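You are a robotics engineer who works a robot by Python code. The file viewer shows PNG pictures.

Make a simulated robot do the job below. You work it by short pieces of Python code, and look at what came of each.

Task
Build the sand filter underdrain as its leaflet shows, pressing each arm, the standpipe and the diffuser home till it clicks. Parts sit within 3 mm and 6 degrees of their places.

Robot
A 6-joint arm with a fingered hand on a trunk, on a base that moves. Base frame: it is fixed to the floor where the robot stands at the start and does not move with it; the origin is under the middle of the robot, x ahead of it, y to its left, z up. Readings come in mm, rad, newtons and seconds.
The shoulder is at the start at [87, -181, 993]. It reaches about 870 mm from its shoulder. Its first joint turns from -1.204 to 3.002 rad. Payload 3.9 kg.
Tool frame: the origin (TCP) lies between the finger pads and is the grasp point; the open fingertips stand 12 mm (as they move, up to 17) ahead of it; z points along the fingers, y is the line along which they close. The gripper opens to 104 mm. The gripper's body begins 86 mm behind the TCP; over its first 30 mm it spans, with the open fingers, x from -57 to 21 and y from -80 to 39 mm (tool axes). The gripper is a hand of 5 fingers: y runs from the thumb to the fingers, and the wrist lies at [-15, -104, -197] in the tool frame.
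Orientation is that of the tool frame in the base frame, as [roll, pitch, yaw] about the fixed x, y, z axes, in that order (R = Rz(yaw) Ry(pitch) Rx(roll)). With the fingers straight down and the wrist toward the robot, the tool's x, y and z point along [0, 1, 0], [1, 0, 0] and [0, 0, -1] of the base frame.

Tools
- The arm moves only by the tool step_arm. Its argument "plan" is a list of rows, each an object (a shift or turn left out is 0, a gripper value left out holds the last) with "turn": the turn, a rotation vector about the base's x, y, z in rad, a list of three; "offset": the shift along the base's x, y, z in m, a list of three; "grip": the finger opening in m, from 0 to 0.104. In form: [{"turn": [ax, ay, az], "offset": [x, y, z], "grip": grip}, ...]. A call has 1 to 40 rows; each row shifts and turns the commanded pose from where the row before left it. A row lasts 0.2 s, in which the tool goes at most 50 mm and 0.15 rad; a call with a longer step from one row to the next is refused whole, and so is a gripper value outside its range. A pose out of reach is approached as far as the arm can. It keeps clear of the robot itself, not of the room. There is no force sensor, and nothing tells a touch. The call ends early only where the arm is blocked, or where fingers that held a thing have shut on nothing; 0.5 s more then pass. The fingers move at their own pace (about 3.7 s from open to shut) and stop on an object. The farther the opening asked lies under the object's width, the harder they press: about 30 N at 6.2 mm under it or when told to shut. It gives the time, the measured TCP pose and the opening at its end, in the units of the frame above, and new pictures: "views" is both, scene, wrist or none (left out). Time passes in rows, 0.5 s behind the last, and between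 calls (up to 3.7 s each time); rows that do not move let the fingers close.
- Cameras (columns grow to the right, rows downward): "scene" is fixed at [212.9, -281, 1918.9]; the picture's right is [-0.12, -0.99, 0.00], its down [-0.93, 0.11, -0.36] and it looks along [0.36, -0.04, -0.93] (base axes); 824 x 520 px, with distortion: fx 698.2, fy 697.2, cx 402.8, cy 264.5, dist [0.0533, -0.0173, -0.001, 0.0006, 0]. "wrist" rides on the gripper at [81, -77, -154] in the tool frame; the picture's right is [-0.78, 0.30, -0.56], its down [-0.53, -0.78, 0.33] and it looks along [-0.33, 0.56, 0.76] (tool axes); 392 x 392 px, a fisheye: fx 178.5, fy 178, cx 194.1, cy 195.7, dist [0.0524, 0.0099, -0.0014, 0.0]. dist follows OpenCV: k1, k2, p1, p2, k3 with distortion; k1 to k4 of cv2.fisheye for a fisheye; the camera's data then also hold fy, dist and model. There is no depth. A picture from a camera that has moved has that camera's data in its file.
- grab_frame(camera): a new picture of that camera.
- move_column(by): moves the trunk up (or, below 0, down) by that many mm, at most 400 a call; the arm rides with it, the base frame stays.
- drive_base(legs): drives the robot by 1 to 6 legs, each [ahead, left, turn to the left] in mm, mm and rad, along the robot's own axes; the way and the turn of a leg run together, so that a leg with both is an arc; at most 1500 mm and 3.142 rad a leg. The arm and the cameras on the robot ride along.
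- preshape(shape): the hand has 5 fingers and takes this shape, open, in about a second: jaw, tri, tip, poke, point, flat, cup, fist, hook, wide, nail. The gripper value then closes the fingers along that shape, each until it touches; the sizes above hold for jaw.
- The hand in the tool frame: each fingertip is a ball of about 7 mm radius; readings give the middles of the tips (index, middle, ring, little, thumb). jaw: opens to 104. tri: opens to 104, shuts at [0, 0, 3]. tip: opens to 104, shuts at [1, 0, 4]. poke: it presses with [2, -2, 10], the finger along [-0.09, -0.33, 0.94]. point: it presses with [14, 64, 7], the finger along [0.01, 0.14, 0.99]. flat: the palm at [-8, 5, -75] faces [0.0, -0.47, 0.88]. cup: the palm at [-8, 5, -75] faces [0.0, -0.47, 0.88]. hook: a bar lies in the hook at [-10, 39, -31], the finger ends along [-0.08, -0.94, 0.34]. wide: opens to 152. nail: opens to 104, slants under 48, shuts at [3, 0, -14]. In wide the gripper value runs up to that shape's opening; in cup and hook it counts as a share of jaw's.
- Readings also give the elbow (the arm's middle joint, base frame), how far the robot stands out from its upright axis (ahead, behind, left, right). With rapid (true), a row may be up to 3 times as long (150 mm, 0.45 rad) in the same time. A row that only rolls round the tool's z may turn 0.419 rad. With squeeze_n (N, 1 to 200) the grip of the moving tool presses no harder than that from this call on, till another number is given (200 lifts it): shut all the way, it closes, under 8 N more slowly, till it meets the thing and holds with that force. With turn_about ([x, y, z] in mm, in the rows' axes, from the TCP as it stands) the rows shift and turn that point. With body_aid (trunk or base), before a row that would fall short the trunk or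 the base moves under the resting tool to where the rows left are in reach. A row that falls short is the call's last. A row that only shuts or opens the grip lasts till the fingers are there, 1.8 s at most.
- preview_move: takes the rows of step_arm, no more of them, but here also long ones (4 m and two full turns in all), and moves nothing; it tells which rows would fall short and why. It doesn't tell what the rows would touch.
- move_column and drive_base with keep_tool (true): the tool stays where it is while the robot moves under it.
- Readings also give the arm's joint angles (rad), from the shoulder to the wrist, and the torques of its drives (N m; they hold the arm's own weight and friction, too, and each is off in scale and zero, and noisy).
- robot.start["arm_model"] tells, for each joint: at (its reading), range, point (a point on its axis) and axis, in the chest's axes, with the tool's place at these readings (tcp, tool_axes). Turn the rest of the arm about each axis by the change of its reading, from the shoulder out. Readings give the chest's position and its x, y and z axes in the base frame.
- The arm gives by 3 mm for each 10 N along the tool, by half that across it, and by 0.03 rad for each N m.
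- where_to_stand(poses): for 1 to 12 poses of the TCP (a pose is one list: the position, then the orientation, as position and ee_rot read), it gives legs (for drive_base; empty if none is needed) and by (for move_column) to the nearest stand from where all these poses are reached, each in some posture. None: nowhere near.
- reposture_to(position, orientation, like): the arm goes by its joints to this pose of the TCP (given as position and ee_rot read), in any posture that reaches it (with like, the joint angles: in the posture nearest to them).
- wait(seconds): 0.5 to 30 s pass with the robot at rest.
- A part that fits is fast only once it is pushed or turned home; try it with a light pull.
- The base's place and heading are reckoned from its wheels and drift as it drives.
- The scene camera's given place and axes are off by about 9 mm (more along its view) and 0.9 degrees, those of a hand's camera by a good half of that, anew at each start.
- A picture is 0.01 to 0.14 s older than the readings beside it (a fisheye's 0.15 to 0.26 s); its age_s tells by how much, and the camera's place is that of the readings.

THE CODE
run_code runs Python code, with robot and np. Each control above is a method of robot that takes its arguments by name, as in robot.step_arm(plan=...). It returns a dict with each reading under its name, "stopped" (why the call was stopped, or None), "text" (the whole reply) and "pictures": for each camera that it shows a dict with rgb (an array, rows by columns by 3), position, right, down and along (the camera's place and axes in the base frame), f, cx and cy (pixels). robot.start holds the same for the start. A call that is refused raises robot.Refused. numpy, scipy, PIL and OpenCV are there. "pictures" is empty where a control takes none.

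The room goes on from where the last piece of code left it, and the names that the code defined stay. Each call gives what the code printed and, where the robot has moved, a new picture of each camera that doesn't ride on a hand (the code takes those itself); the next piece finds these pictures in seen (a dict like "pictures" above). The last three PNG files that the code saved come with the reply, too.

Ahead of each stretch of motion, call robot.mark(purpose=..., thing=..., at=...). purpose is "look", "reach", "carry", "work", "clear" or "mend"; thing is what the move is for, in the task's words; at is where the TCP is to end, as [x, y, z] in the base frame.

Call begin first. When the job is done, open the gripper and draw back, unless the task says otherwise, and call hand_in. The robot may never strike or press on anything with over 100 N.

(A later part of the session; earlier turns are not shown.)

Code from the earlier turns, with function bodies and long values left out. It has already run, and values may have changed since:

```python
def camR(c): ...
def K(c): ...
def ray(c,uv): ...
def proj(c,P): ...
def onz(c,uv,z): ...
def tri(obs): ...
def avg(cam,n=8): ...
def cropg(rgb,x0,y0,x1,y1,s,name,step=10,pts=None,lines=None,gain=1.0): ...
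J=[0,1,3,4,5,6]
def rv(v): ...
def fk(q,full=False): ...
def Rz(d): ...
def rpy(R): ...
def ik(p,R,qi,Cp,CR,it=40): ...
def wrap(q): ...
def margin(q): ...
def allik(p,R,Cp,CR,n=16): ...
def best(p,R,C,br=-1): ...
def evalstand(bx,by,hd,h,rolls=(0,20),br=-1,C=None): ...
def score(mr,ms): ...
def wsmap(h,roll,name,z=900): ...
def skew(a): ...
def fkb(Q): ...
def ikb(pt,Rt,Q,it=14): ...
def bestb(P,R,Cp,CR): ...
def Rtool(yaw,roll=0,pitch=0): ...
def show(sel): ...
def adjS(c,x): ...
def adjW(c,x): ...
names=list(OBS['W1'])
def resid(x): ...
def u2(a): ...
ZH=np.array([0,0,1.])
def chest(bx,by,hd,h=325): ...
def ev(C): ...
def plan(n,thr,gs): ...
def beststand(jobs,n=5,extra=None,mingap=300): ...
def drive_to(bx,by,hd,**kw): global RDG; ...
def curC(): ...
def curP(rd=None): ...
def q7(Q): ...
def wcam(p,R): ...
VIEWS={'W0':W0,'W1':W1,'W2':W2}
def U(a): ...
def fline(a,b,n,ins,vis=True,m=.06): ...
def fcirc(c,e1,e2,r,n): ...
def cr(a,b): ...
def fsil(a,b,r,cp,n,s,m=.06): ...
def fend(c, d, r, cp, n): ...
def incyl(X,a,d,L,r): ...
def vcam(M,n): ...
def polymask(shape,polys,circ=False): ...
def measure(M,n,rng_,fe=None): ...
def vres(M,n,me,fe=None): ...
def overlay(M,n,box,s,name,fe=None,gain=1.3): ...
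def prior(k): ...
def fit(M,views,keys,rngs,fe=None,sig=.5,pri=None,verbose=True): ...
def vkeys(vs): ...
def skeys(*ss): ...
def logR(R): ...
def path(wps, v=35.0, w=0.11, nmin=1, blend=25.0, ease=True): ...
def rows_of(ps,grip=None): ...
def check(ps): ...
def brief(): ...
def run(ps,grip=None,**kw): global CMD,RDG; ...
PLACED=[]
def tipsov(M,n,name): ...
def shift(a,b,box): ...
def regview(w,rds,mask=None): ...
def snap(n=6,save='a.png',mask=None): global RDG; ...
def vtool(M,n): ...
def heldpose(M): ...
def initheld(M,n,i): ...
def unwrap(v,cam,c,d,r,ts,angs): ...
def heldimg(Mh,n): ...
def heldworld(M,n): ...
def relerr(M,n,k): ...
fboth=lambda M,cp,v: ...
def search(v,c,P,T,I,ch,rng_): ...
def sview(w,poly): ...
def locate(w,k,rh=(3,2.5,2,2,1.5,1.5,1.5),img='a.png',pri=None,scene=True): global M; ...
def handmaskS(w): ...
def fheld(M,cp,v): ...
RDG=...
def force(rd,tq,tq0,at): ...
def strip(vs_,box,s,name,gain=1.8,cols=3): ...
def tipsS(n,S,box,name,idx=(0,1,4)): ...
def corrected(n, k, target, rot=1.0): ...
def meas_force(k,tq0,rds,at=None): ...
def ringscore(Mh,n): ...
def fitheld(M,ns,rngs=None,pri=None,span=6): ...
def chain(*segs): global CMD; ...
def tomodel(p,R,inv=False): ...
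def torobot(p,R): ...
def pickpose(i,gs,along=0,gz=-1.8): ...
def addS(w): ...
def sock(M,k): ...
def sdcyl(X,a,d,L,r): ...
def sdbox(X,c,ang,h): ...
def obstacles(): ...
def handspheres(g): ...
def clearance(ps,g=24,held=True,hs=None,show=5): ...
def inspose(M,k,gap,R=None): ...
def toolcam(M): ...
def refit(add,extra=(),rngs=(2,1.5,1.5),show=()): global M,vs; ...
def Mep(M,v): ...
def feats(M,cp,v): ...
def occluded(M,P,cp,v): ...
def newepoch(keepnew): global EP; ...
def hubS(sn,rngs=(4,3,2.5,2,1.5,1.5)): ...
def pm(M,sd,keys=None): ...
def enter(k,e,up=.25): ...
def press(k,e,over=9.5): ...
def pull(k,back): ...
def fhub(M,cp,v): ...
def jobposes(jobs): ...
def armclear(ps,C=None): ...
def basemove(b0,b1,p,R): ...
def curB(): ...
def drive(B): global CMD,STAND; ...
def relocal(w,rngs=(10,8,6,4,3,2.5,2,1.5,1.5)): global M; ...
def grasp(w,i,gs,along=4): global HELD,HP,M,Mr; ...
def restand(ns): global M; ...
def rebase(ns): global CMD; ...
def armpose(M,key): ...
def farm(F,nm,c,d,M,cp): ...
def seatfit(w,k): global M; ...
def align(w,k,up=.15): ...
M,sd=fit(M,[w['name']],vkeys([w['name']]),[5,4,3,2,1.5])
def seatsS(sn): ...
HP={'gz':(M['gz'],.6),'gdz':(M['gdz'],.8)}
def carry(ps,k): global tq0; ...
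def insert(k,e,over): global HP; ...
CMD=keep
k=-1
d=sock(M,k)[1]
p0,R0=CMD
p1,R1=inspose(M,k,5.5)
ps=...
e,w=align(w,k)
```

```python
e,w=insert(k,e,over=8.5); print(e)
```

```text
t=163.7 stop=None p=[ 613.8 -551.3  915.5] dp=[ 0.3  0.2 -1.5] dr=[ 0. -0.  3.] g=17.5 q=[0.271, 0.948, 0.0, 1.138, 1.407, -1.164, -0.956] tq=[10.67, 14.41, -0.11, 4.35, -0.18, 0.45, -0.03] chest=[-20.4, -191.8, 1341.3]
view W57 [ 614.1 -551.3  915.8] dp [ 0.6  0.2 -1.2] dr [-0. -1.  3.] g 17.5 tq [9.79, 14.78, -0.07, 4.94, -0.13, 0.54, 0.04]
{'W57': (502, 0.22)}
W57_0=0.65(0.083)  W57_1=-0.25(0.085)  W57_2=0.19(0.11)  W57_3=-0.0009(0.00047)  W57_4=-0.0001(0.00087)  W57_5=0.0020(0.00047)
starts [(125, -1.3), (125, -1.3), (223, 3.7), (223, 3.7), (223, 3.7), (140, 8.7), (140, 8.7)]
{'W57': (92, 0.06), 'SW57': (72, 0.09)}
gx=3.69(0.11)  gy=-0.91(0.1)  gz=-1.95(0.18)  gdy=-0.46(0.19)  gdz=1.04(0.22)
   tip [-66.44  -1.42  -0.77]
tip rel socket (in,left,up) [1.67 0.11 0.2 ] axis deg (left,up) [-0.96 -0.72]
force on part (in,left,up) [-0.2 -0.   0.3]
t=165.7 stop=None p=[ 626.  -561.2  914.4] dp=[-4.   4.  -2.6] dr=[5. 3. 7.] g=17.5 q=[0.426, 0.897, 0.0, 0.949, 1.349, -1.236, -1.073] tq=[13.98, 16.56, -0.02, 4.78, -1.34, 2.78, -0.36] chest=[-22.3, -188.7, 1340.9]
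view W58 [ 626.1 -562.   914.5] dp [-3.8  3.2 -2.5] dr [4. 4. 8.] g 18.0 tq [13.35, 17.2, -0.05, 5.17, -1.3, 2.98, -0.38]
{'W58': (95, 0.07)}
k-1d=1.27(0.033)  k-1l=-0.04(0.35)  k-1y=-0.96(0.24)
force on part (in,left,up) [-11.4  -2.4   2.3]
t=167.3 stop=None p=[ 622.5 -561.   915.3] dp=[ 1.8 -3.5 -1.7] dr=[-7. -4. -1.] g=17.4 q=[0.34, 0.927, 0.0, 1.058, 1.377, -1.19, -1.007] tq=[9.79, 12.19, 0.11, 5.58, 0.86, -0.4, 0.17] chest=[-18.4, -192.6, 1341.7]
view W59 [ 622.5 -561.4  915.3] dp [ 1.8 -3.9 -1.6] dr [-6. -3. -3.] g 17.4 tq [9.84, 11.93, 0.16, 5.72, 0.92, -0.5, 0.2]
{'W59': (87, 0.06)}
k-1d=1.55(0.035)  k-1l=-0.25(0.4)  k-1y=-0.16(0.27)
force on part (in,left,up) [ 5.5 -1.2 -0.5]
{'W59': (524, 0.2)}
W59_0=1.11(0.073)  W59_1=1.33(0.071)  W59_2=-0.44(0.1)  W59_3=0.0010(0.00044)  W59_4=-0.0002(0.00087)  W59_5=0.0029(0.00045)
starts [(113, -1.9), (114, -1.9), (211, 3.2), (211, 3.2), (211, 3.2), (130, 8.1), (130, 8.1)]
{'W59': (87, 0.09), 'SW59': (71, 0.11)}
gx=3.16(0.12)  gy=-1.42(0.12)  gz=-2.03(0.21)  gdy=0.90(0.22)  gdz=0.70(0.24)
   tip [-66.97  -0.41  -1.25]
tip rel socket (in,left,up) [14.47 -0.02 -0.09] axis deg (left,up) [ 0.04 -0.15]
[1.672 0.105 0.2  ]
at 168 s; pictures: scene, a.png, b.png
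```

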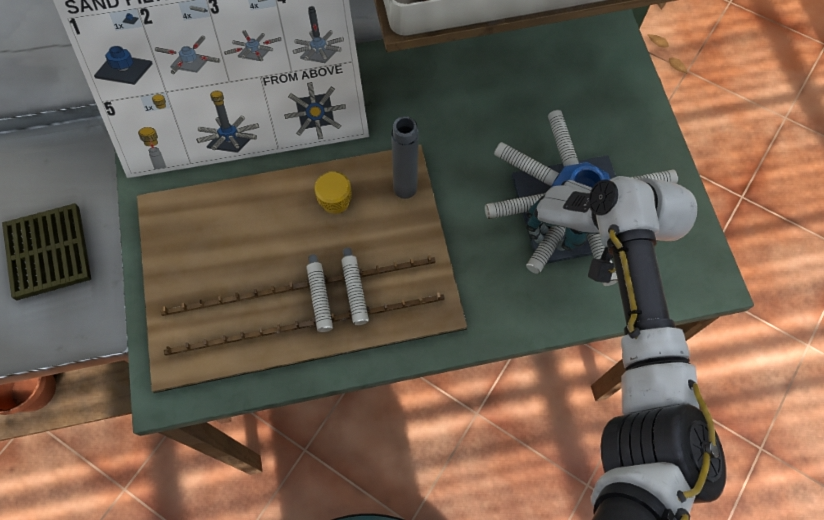

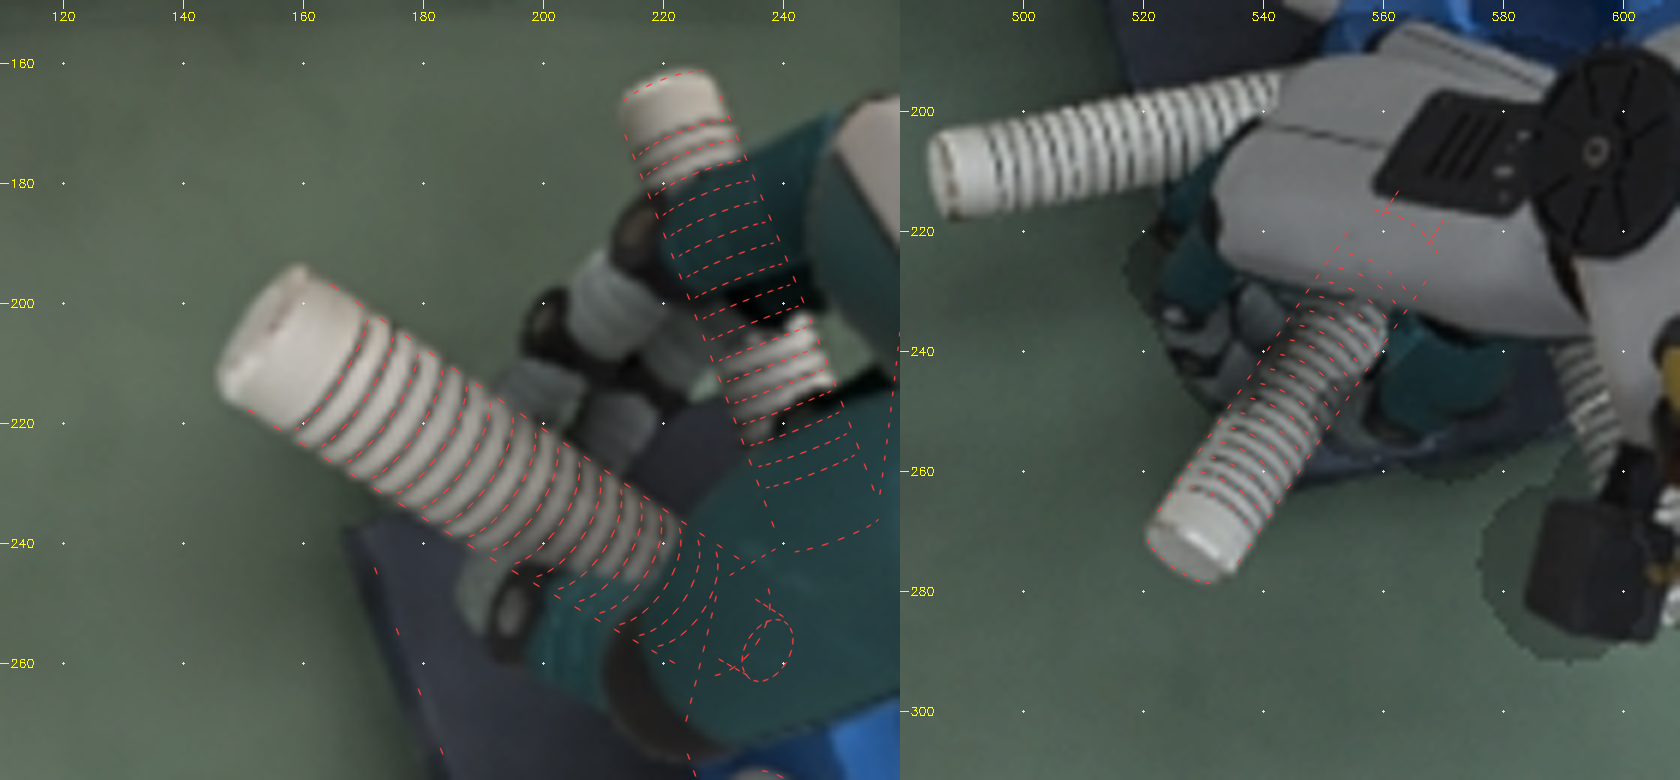

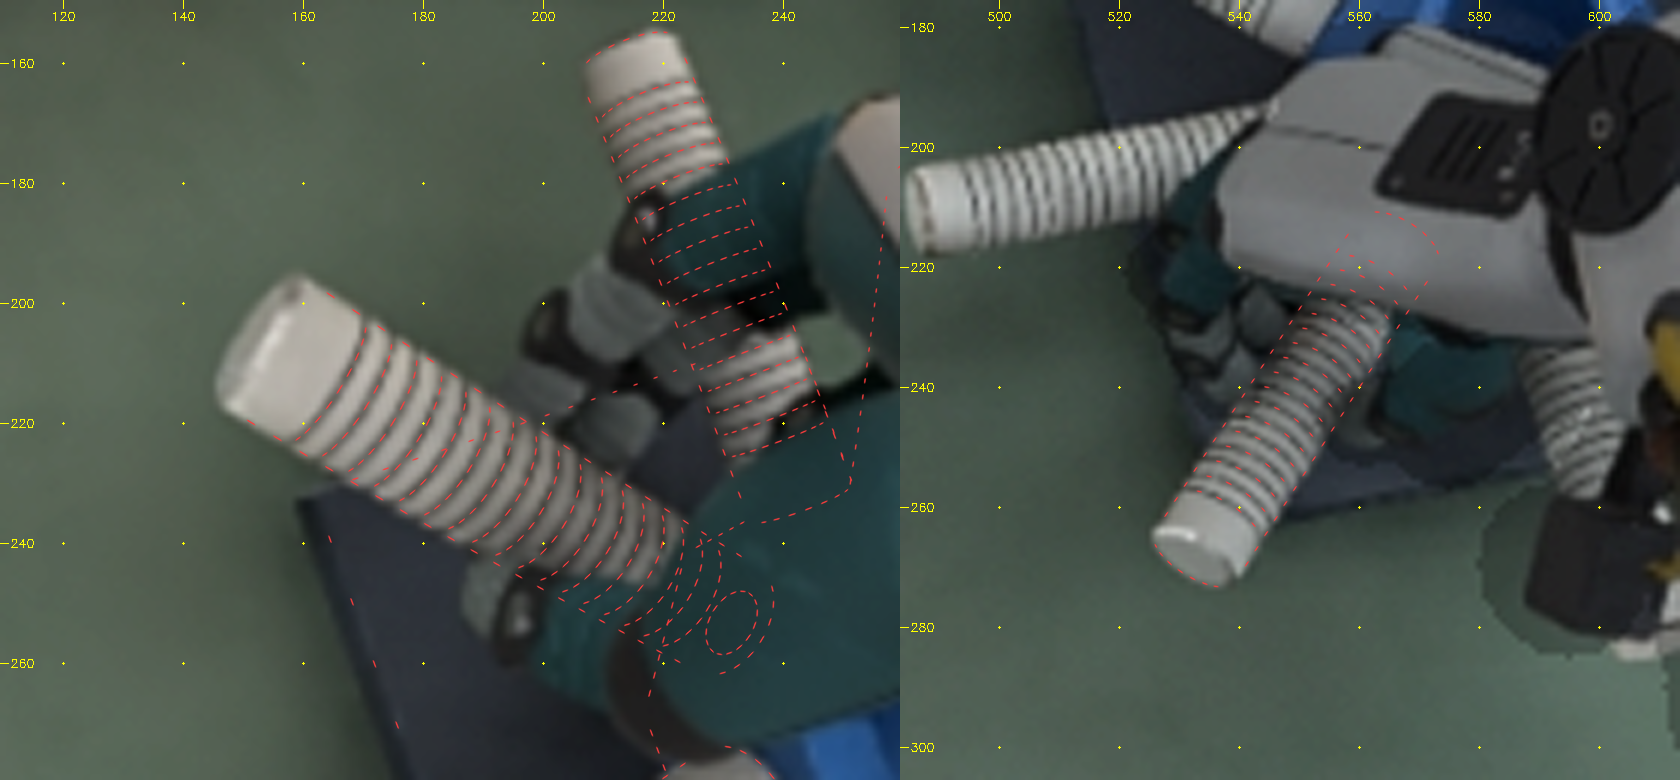

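```python
PLACED.append(k); d=sock(M,k)[1]
rel=(CMD[0]+d*3.2,CMD[1])
pg,Rg=pickpose(5,1,along=0,gz=-2.2); print(pg,Rg)
# how were B grasps done before
print([ (n,VIEWS[n].get('onrack')) for n in VIEWS if VIEWS[n].get('onrack')])
keep=CMD; CMD=list(rel)
y0=M['ha']+45*k+90; y1=M['a5']-90
ps=chain(([(rel[0]+ZH*33,rel[1])],dict(v=15,nmin=3)),([(rel[0]+np.array([-6,30,52.]),Rtool(y0+(y1-y0)*.08)),(pg+np.array([0,-25,62.]),Rtool(y0+(y1-y0)*.95)),(pg+ZH*47,Rg)],dict(w=.14)))
print(len(ps)); clearance(ps,g=39,held=False); armclear(ps); t=check(ps+[(pg,Rg)])
CMD=keep
```

```text
[ 584.992 -248.121  884.553] [[ 0.995  0.097  0.   ]
 [ 0.097 -0.995  0.   ]
 [ 0.     0.    -1.   ]]
[('W21', True), ('W29', True), ('W37', True), ('W46', True), ('W54', True)]
22
  hand-s-1:  [ 3  4  8 14 18 21 25 27 33 47 64 82 91 99 99 99 99 99 99 99 99 99]
  hand-s-2:  [18 21 24 28 32 38 42 42 42 42 44 50 59 70 82 94 99 99 99 99 99 99]
  hand-s0:  [20 25 33 36 43 62 86 99 99 99 99 99 99 99 99 99 99 99 99 99 99 99]
  hand-neck:  [20 23 29 36 42 57 73 83 95 99 99 99 99 99 99 99 99 99 99 99 99 99]
  hand-hub:  [22 30 37 37 41 55 72 84 94 99 99 99 99 99 99 99 99 99 99 99 99 99]
  hand-r5:  [99 99 99 99 99 99 99 99 99 99 99 99 99 99 99 85 69 55 44 36 30 27]
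  hand-r4:  [99 99 99 99 99 99 99 99 99 99 99 99 99 99 99 99 99 97 81 65 44 29]
  hand-table:  [36 43 54 63 70 78 84 83 81 80 78 77 75 74 72 71 69 67 66 64 57 49]
margins [ 0.84  0.81  0.78  0.77  0.68  0.54  0.45  0.36  0.28  0.2   0.13  0.06  0.03 -1.   -1.   -1.   -1.   -1.   -1.   -1.   -1.   -1.   -1.  ]
every row is in reach
fingertips at the last pose, as now bent (base frame): [[591.0, -261.0, 881.0], [575.0, -263.0, 880.0], [557.0, -245.0, 950.0], [545.0, -244.0, 954.0], [579.0, -229.0, 882.0]]
at 168 s; pictures: scene
```

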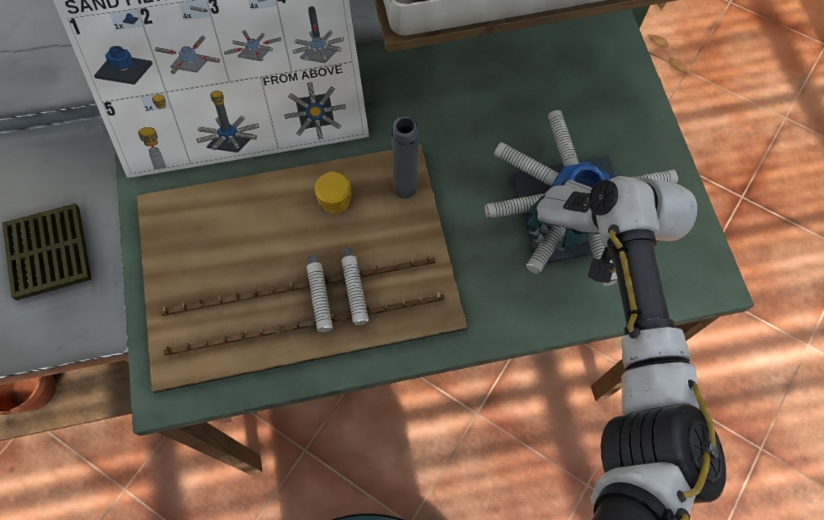

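```python
print([ (j['range']) for j in robot.start['arm_model']['joints']] if 'joints' in robot.start['arm_model'] else robot.start['arm_model'])
m,Q=bestb(np.array([p for p,R in ps+[(pg,Rg)]]),np.array([R for p,R in ps+[(pg,Rg)]]),*curC()); print(np.c_[m,Q].round(2))
```

```text
{'at': [1.32436, 2.02161, 0.0, 2.08165, 2.13663, -1.69803, 0.45763], 'range': [[-1.15192, 2.96706], [-0.40143, 2.56563], [0.0, 0.0], [0.03491, 2.51327], [-2.86234, 2.86234], [-2.00713, 2.00713], [-3.00197, 3.00197]], 'point': [[38.6, -107.8, 1.2], [38.5, -177.5, 1.5], [-3.6, -266.8, 12.3], [-94.4, -475.0, 66.5], [-61.3, -455.5, 160.4], [40.9, -419.6, 346.3], [85.5, -419.9, 314.1]], 'axis': [[-0.0011, -1.0, 0.0036], [-0.243, -0.0032, -0.97], [0.0, 0.0, 0.0], [-0.8726, 0.4375, 0.2171], [0.4191, 0.4425, 0.7928], [0.2561, -0.8954, 0.3643], [0.8108, -0.0062, -0.5853]], 'slides': [False, False, False, False, False, False, False], 'tcp': [199.0, -406.1, 188.6], 'tool_axes': [[0.0027, 1.0, -0.0068], [0.9554, -0.0006, 0.2953], [0.2953, -0.0073, -0.9554]]}
[[ 0.84  0.1   0.56  1.42 -0.35 -1.17  1.3 ]
 [ 0.81  0.1   0.57  1.45 -0.33 -1.2   1.29]
 [ 0.78  0.1   0.59  1.48 -0.31 -1.23  1.27]
 [ 0.77  0.1   0.6   1.5  -0.3  -1.24  1.27]
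 [ 0.68  0.14  0.55  1.5  -0.36 -1.33  1.28]
 [ 0.54  0.23  0.45  1.47 -0.48 -1.47  1.31]
 [ 0.45  0.32  0.37  1.39 -0.59 -1.56  1.37]
 [ 0.36  0.4   0.3   1.29 -0.68 -1.65  1.46]
 [ 0.28  0.48  0.25  1.17 -0.74 -1.73  1.56]
 [ 0.2   0.57  0.2   1.04 -0.77 -1.81  1.68]
 [ 0.13  0.66  0.17  0.9  -0.78 -1.88  1.81]
 [ 0.06  0.76  0.14  0.73 -0.75 -1.94  1.96]
 [ 0.03  0.88  0.12  0.52 -0.69 -1.98  2.13]
 [-1.    1.14  0.1   0.02 -0.59 -1.87  2.4 ]
 [-1.    1.32  0.09 -0.32 -0.47 -1.8   2.61]
 [-1.    1.35  0.08 -0.35 -0.36 -1.84  2.73]
 [-1.    0.91  0.09  0.59 -0.3  -2.36  2.68]
 [-1.    0.95  0.09  0.54 -0.16 -2.4   2.86]
 [-1.    0.96  0.09  0.54 -0.03 -2.44  3.02]
 [-1.    0.96  0.1   0.58  0.09 -2.47 -3.1 ]
 [-1.    0.95  0.1   0.6   0.22 -2.47 -2.92]
 [-1.    0.94  0.09  0.6   0.28 -2.46 -2.84]
 [-1.    0.92  0.09  0.53  0.25 -2.36 -2.87]]
at 168 s; pictures: none, as the robot has not moved
```

```python
import types,dis
used={}
for n_,f_ in list(globals().items()):
    if isinstance(f_,types.FunctionType) and f_.__globals__ is globals():
        def names(c):
            s={i.argval for i in dis.get_instructions(c) if i.opname=='LOAD_GLOBAL'}
            for kk in c.co_consts:
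                if isinstance(kk,types.CodeType): s|=names(kk)
            return s
        for g_ in names(f_.__code__):
            if g_ in globals() and not callable(globals()[g_]) and not isinstance(globals()[g_],types.ModuleType): used.setdefault(g_,[]).append(n_)
for g_,v_ in sorted(used.items()): print(g_,v_[:6])
```

```text
A0 ['jobposes']
AP ['fk', 'fkb']
AX ['fk']
AXn ['fkb']
CAM ['resid']
CH ['_search0']
CMD ['snap', 'path', 'rows_of', 'brief', 'regview', 'chain']
CRT ['wcam', 'regview', 'vtool', 'toolcam']
CT ['wcam', 'regview', 'vtool', 'toolcam']
DIF ['regview', 'obstacles']
EP ['Mep', 'newepoch']
EXTRA ['obstacles']
GEO ['refit']
GK ['initheld', 'fitheld', 'locate']
GR ['plan']
H ['evalstand', 'jobposes']
HELD ['fitheld']
HP ['grasp', 'enter', 'align', 'carry']
J ['fk', 'ik', 'margin', 'fkb', 'bestb', 'q7']
KK ['refit', 'newepoch']
KS ['plan']
M ['locate', 'handmaskS', 'tipsS', 'corrected', 'meas_force', 'tomodel']
MCL ['grasp', 'enter', 'press', 'pull', 'align', 'carry']
MM ['show', 'plan']
MNAR ['regview']
OBS ['resid']
PIPE ['regview', 'obstacles']
PLACED ['regview', 'obstacles']
PP ['ev']
PRI ['refit']
QR ['margin', 'allik', 'bestb']
R0 ['fk', 'fkb']
RA ['farm']
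RACK ['evalstand', 'jobposes']
RACKLEFT ['regview', 'obstacles', 'grasp']
RD ['Rtool']
RDG ['drive_to', 'curC', 'curP', 'snap', 'brief', 'run']
RR ['ev']
SK ['fkb']
SK2 ['fkb']
ST ['show', 'plan']
STAND ['regview', 'tomodel', 'drive', 'relocal', 'restand']
T0 ['fk', 'fkb']
TIL ['ev']
TSD ['force']
VIEWS ['f', 'vcam', 'measure', 'vres', 'overlay', 'fit']
W0 ['wcam']
ZH ['fend', 'armpose', 'tipsov', 'relerr', 'tipsS', 'corrected']
cs ['tipsS']
q0 ['fk', 'fkb']
rng ['allik']
robot ['avg', 'drive_to', 'snap', 'check', 'run', 'grasp']
tq0 ['enter', 'press', 'pull', 'insert']
vs ['refit']
at 168 s; pictures: none, as the robot has not moved
```

```python
am=robot.start['arm_model']
for cand in (np.array(am['tool_axes']),np.array(am['tool_axes']).T):
    R0=cand; q_=np.array(RDG['joint angles'] if 'joint angles' in RDG else RDG['joints'])[J]
    pc_,Rc_,_,_=fkb(q_[None]); C_=curC(); print(C_[1]@pc_[0]+C_[0], np.linalg.norm(logR(C_[1]@Rc_[0]@curP()[1].T)))
```

```text
[ 620.801 -559.425  918.662] 0.4310848437637206
[ 620.801 -559.425  918.662] 0.003633001559989912
at 168 s; pictures: none, as the robot has not moved
```

```python
keep=CMD; CMD=list(rel)
armclear(ps); t=check(ps+[(pg,Rg)])
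m,Q=bestb(np.array([p for p,R in ps+[(pg,Rg)]]),np.array([R for p,R in ps+[(pg,Rg)]]),*curC()); print(np.c_[m,Q].round(2)[::3])
CMD=keep
```

```text
margins [0.48 0.46 0.43 0.42 0.39 0.35 0.36 0.41 0.49 0.6  0.72 0.66 0.58 0.52 0.47 0.42 0.37 0.32 0.27 0.21 0.17 0.16 0.27]
every row is in reach
fingertips at the last pose, as now bent (base frame): [[591.0, -261.0, 881.0], [575.0, -263.0, 880.0], [557.0, -245.0, 950.0], [545.0, -244.0, 954.0], [579.0, -229.0, 882.0]]
[[ 0.48  0.37  0.92  1.03  1.37 -1.21 -1.02]
 [ 0.42  0.33  0.98  1.12  1.41 -1.23 -0.95]
 [ 0.36  0.04  1.04  1.57  1.15 -0.97 -0.2 ]
 [ 0.6   0.05  0.8   1.75  0.56 -1.14  0.42]
 [ 0.58  0.18  0.44  1.75  0.04 -1.43  0.7 ]
 [ 0.42  0.32  0.15  1.61 -0.41 -1.59  0.98]
 [ 0.27  0.47 -0.03  1.36 -0.68 -1.74  1.36]
 [ 0.16  0.62 -0.13  1.04 -0.74 -1.85  1.78]]
at 168 s; pictures: scene
```

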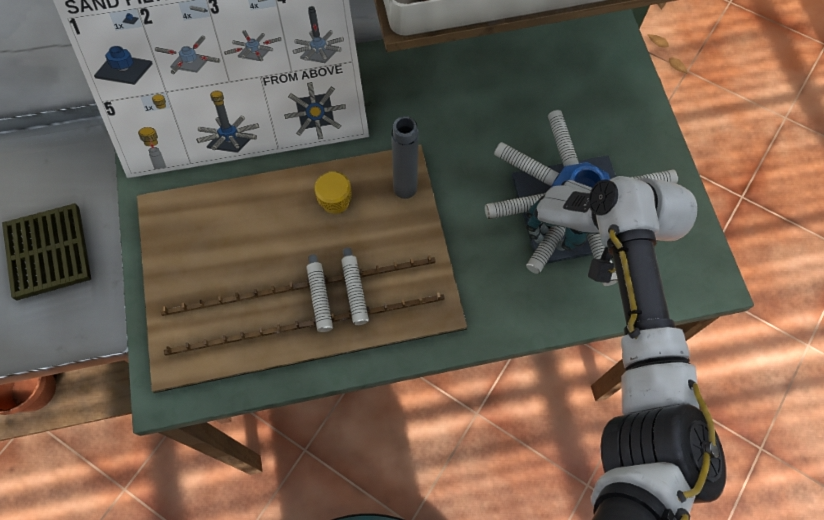

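```python
robot.mark(purpose='clear',thing='arm',at=(rel[0]+ZH*33).round().tolist())
run([rel]*2,grip=[None,39])
robot.mark(purpose='reach',thing='arm',at=pg.round().tolist())
run(ps)
w=snap(save=None); n=w['name']; M,sd=fit(M,[n],vkeys([n]),[5,4,3,2,1.5]); pm(M,sd); sn=addS(w); hubS(sn); Mh=seatsS(sn)
pv,Rv=torobot(*vtool(M,n)); print(pv-w['cmd'][0])
if np.linalg.norm((pv-w['cmd'][0])[:2])<5: wg=grasp(w,5,1,along=1)
```

```text
t=169.5 stop=None p=[ 622.5 -559.1  914.9] dp=[-0.7  0.4 -2.1] dr=[-1. -3.  2.] g=40.1 q=[0.356, 0.92, 0.0, 1.037, 1.374, -1.201, -1.019] tq=[10.38, 14.06, 0.07, 4.91, -0.05, 0.44, -0.03] chest=[-19.8, -190.9, 1342.0]
t=174.5 stop=None p=[ 583.1 -249.2  930.8] dp=[-1.9 -1.1 -0.8] dr=[-5.  4. -3.] g=40.1 q=[0.613, -0.126, 0.0, 1.063, -0.742, -1.857, 1.775] tq=[15.61, -0.97, 0.06, 6.59, -1.2, -0.12, 0.01] chest=[-21.0, -186.8, 1342.6]
view W60 [ 583.2 -249.4  931. ] dp [-1.8 -1.3 -0.6] dr [-2.  4. -2.] g 40.1 tq [15.94, -1.09, 0.24, 6.67, -1.23, -0.02, 0.02]
{'W60': (715, 0.15)}
W60_0=-0.49(0.069)  W60_1=0.50(0.066)  W60_2=-0.43(0.12)  W60_3=0.0001(0.00046)  W60_4=0.0002(0.00075)  W60_5=-0.0007(0.00036)
{'SW60': (819, 0.13)}
hub by scene [0.01, -0.02, -0.02]
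{'SW60': (820, 0.12)}
hx=697.27(0.038)  hy=-621.50(0.034)  ha=5.4613(0.017)  k0d=1.56(0.061)  k2d=1.44(0.062)  k-2d=1.81(0.059)  k4d=1.48(0.072)  k-3d=1.70(0.059)  k-1d=1.61(0.062)
[-2.26  -0.826 -1.   ]
tracking error [-2.3 -0.8 -1. ]
t=176.1 stop=None p=[ 585.7 -246.7  884.2] dp=[-1.8  0.4 -1.1] dr=[-2.  5. -2.] g=40.1 q=[0.614, -0.12, 0.0, 0.913, -0.714, -1.744, 1.871] tq=[16.84, -1.12, -0.09, 6.09, -1.2, -0.06, 0.03] chest=[-21.0, -187.0, 1342.6]
view W61 [ 585.9 -246.8  884.6] dp [-1.6  0.4 -0.6] dr [-1.  4. -2.] g 40.1 tq [16.09, -1.07, 0.13, 6.44, -1.23, -0.12, 0.04]
error at grasp [0.2 1.5 0.5]
t=178.4 stop=None p=[ 586.1 -248.9  884.6] dp=[-1.6 -0.3 -0.1] dr=[-2.  4. -2.] g=19.3 q=[0.613, -0.117, 0.0, 0.913, -0.71, -1.742, 1.869] tq=[16.66, -1.15, 0.08, 6.16, -1.24, -0.11, 0.01] chest=[-21.0, -187.1, 1342.6]
view W62 [ 586.6 -248.8  884.8] dp [-1.1 -0.2  0. ] dr [-1.  4. -2.] g 17.8 tq [16.39, -1.15, -0.07, 6.3, -1.21, -0.1, 0.03]
[[8.1, 16.0, 4.8], [-7.5, 16.0, 3.2], [-25.2, -6.2, -65.5], [-35.9, -7.4, -68.5], [-0.5, -16.9, 2.5]]
rack pose in hand [np.float64(-1.53), np.float64(0.03), np.float64(-2.41), np.float64(-0.11), np.float64(-0.27)]
{'W62': (565, 0.16)}
W62_0=-0.09(0.063)  W62_1=0.86(0.062)  W62_2=-0.44(0.1)  W62_3=-0.0001(0.00042)  W62_4=0.0003(0.00072)  W62_5=0.0007(0.00035)
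starts [(67, -6.3), (67, -6.3), (153, -1.2), (153, -1.2), (152, -1.2), (59, 4.0), (61, 4.0)]
{'W62': (82, 0.1), 'SW62': (23, 0.2)}
gx=-1.17(0.11)  gy=0.35(0.092)  gz=-2.74(0.14)  gdy=-0.92(0.13)  gdz=-0.14(0.27)
   tip [68.96 -0.7  -2.9 ]
at 179 s; pictures: scene, a.png
```

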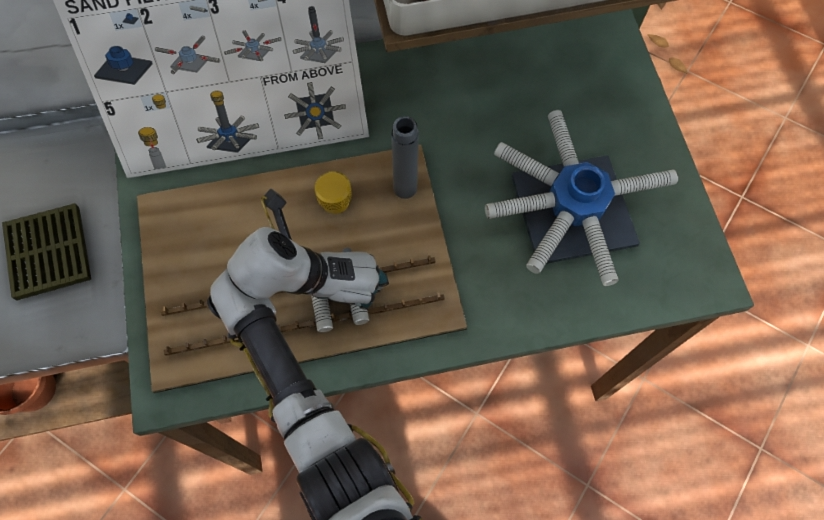

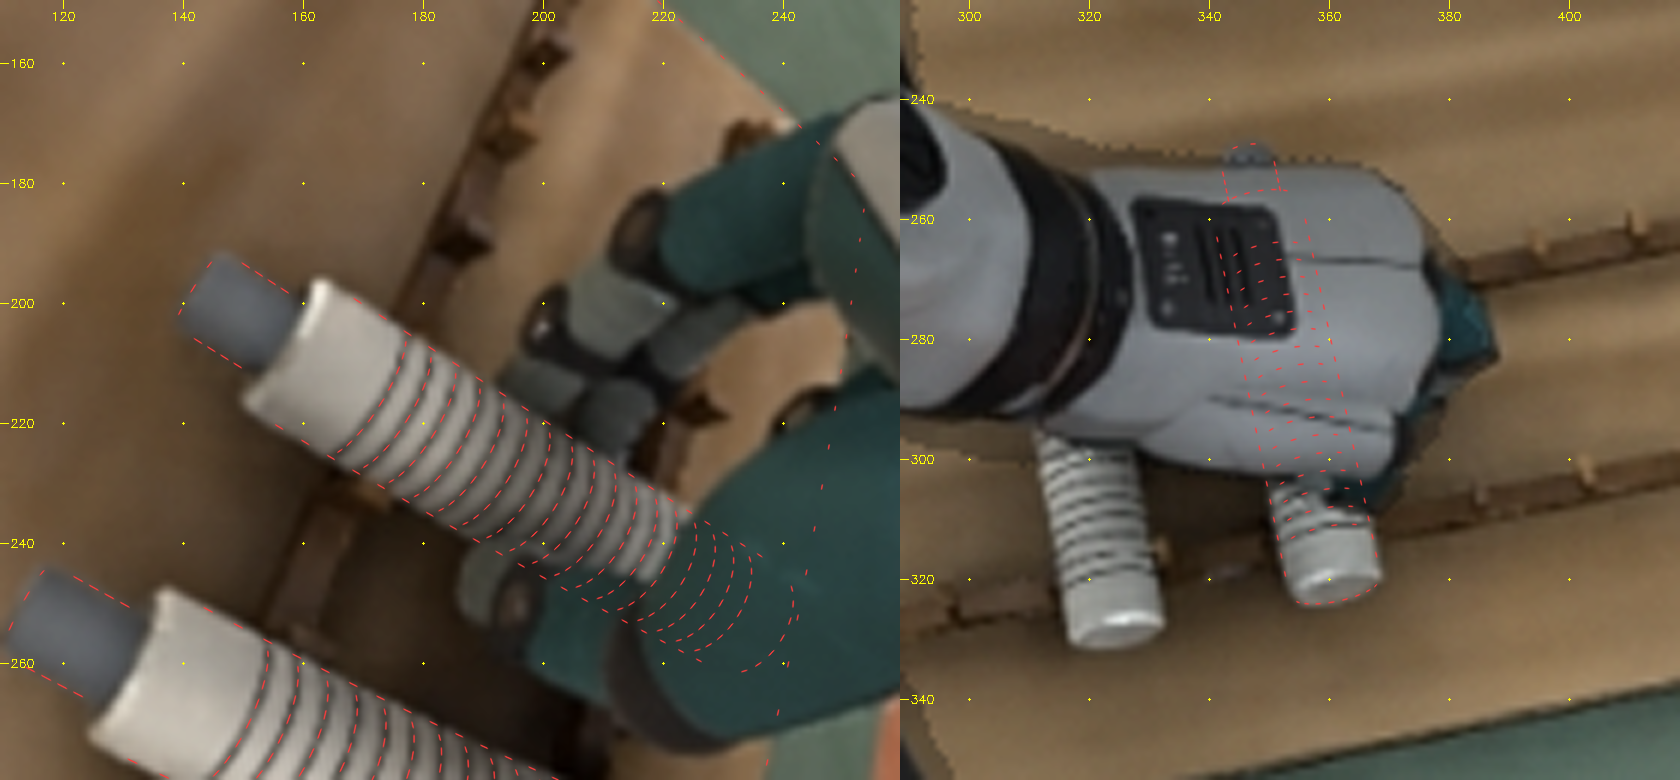

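```python
k=1
pe,Re=inspose(M,k,5.5); d=sock(M,k)[1]; ps_,Rs_=CMD
print(pe)
def Rmix(A,B,f): return rv(f*logR(B@A.T))@A
ps=chain(([(ps_+ZH*24,Rs_)],dict(v=12,nmin=3)),([(ps_+np.array([-2,-25,62.]),Rmix(Rs_,Re,.04)),(np.array([575,-560,964.]),Rmix(Rs_,Re,.75)),(np.array([600,-690,964.]),Re),(pe-d*10+ZH*18,Re)],dict(blend=18)),([(pe,Re)],dict(v=10,nmin=2,ease=False)))
clearance(ps); armclear(ps); t=check(ps)
for p,R in ps[-8:]: print(p.round(0))
```

```text
[ 621.19  -714.915  914.046]
  part-hub:  [99 99 99 99 99 99 99 99 99 99 99 99 77 55 37 27 22 11 11 10  6  3]
  hand-table:  [ 4 12 22 31 47 63 67 69 71 73 75 77 79 81 81 81 78 60 49 43 37 31]
  hand-r4:  [ 5 12 18 25 46 76 99 99 99 99 99 99 99 99 99 99 99 99 99 99 99 99]
  part-table:  [ 6 14 24 33 50 66 70 72 74 76 78 80 82 83 84 84 81 63 52 46 40 34]
  hand-s-1:  [99 99 99 99 99 99 99 99 74 45 22 19 20 29 44 61 79 98 99 99 97 92]
  part-s2:  [99 99 99 99 99 99 99 99 99 99 99 99 99 99 99 82 64 41 31 27 24 21]
  part-s0:  [99 99 99 99 99 99 99 99 99 99 99 79 49 29 25 25 24 24 27 27 24 21]
  hand-s0:  [99 99 99 99 99 99 99 99 99 99 99 82 53 30 22 22 24 38 46 42 37 32]
margins [0.27 0.24 0.22 0.19 0.15 0.16 0.18 0.2  0.22 0.26 0.3  0.37 0.47 0.51 0.41 0.34 0.32 0.4  0.44 0.46 0.48 0.5 ]
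every row is in reach
fingertips at the last pose, as now bent (base frame): [[638.0, -720.0, 910.0], [627.0, -732.0, 911.0], [600.0, -730.0, 979.0], [592.0, -738.0, 983.0], [608.0, -704.0, 911.0]]
[ 586. -620.  964.]
[ 593. -653.  964.]
[ 600. -686.  962.]
[ 610. -711.  943.]
[ 615. -723.  932.]
[ 617. -720.  926.]
[ 619. -717.  920.]
[ 621. -715.  914.]
at 179 s; pictures: scene
```

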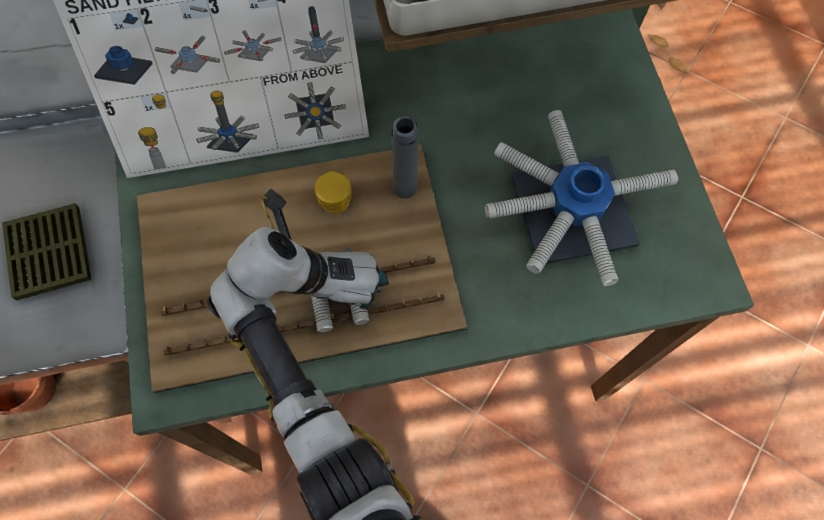

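```python
pe=pe+ZH*1.5
ps=chain(([(ps_+ZH*24,Rs_)],dict(v=12,nmin=3)),([(ps_+np.array([-2,-25,62.]),Rmix(Rs_,Re,.04)),(np.array([575,-560,964.]),Rmix(Rs_,Re,.75)),(np.array([598,-692,964.]),Re),(pe-d*11+ZH*15,Re)],dict(blend=18)),([(pe,Re)],dict(v=10,nmin=2,ease=False)))
e,w=carry(ps,k); print(e)
```

```text
t=183.5 stop=None p=[ 621.1 -716.2  914.3] dp=[-0.1 -1.3 -1.2] dr=[-3.  2. -5.] g=17.8 q=[0.171, 0.918, 0.0, 1.059, 0.426, -0.953, 0.86] tq=[8.63, 16.26, 0.21, 4.51, -1.18, 0.67, 0.06] chest=[-20.0, -191.8, 1339.9]
view W63 [ 621.1 -716.3  914.4] dp [-0.1 -1.4 -1.2] dr [-3.  2. -4.] g 17.8 tq [8.55, 16.29, 0.11, 4.51, -1.09, 0.59, 0.02]
[[8.1, 16.0, 4.8], [-8.9, 16.0, 2.8], [-25.3, -4.7, -66.0], [-37.0, -5.3, -70.6], [-0.5, -16.9, 2.5]]
{'W63': (794, 0.14)}
W63_0=0.42(0.045)  W63_1=0.16(0.043)  W63_2=0.77(0.1)  W63_3=-0.0002(0.00077)  W63_4=-0.0009(0.00077)  W63_5=0.0021(0.00041)
starts [(51, -6.6), (51, -6.6), (107, -1.9), (105, -1.9), (106, -1.9), (67, 3.3), (67, 3.4)]
{'W63': (73, 0.08), 'SW63': (15, 0.38)}
gx=-1.93(0.14)  gy=0.18(0.29)  gz=-2.36(0.23)  gdy=0.47(0.4)  gdz=0.56(0.29)
   tip [68.21  0.7  -1.73]
tip rel socket (in,left,up) [-7.01 -2.63 -0.33] axis deg (left,up) [-1.42 -0.84]
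[-7.007 -2.629 -0.326]
at 184 s; pictures: scene, a.png
```

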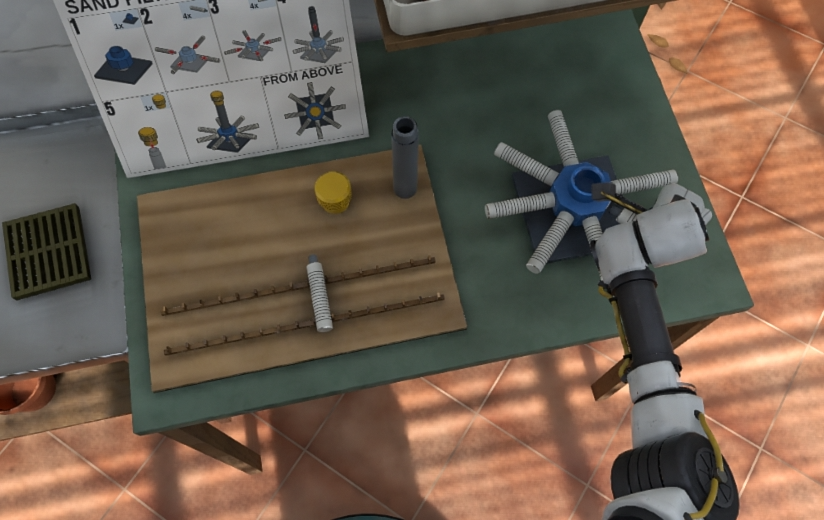

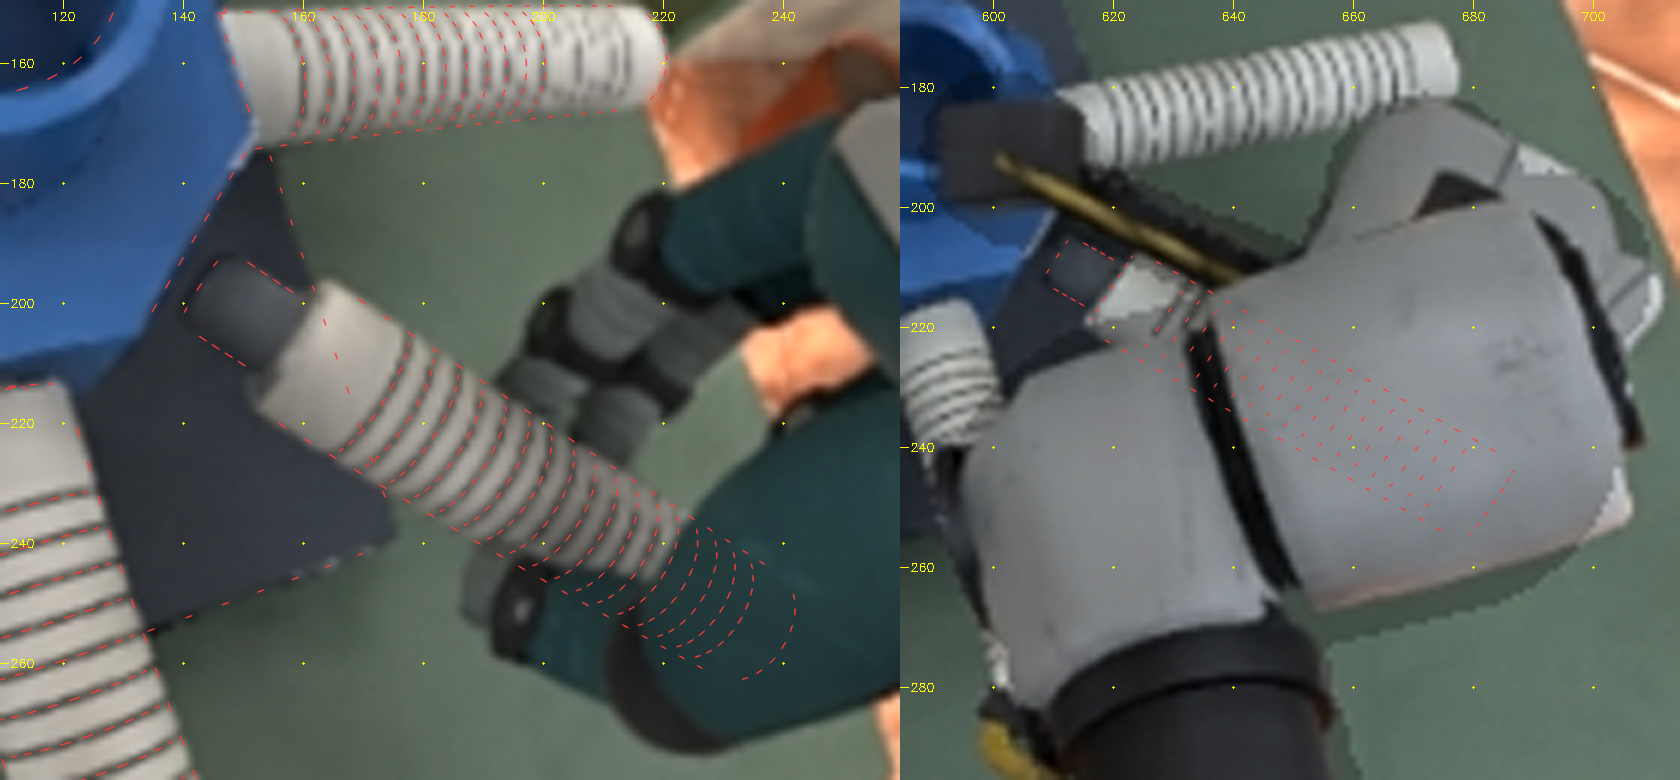

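```python
e,w=align(w,k); print(e); e=locate(w,k,pri=HP)
```

```text
t=185.1 stop=None p=[ 623.9 -711.9  914.5] dp=[ 0.4 -1.8 -0.7] dr=[-2.  2. -4.] g=17.8 q=[0.166, 0.922, 0.0, 1.072, 0.443, -0.942, 0.85] tq=[8.78, 16.16, 0.17, 4.44, -1.05, 0.7, 0.03] chest=[-20.2, -192.0, 1339.9]
view W64 [ 623.6 -711.7  914.4] dp [ 0.1 -1.7 -0.8] dr [-2.  2. -3.] g 17.8 tq [8.88, 16.18, -0.02, 4.47, -1.08, 0.61, -0.02]
{'W64': (839, 0.14)}
W64_0=0.31(0.044)  W64_1=0.83(0.041)  W64_2=0.97(0.1)  W64_3=0.0004(0.00079)  W64_4=-0.0023(0.00077)  W64_5=0.0019(0.00041)
starts [(43, -7.5), (48, -6.9), (96, -2.1), (96, -2.1), (-16, -0.1), (68, 2.8), (67, 2.8)]
{'W64': (67, 0.08), 'SW64': (6, 0.2)}
gx=-2.13(0.22)  gy=-0.16(0.38)  gz=-2.65(0.31)  gdy=-0.91(0.49)  gdz=0.21(0.34)
   tip [68.   -1.2  -2.41]
tip rel socket (in,left,up) [-1.66  2.21  1.61] axis deg (left,up) [1.04 0.29]
[-1.665  2.211  1.606]
{'W64': (840, 0.14)}
W64_0=0.31(0.044)  W64_1=0.83(0.041)  W64_2=0.97(0.1)  W64_3=0.0004(0.00079)  W64_4=-0.0023(0.00077)  W64_5=0.0019(0.00041)
starts [(48, -7.3), (48, -6.9), (40, -6.3), (96, -2.1), (-16, -0.1), (67, 2.9), (67, 2.9)]
{'W64': (68, 0.08), 'SW64': (6, 0.19)}
gx=-2.13(0.22)  gy=-0.04(0.38)  gz=-2.68(0.31)  gdy=-1.06(0.49)  gdz=0.24(0.34)
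   tip [68.   -1.23 -2.41]
tip rel socket (in,left,up) [-1.66  2.25  1.61] axis deg (left,up) [1.18 0.27]
at 186 s; pictures: scene, a.png
```

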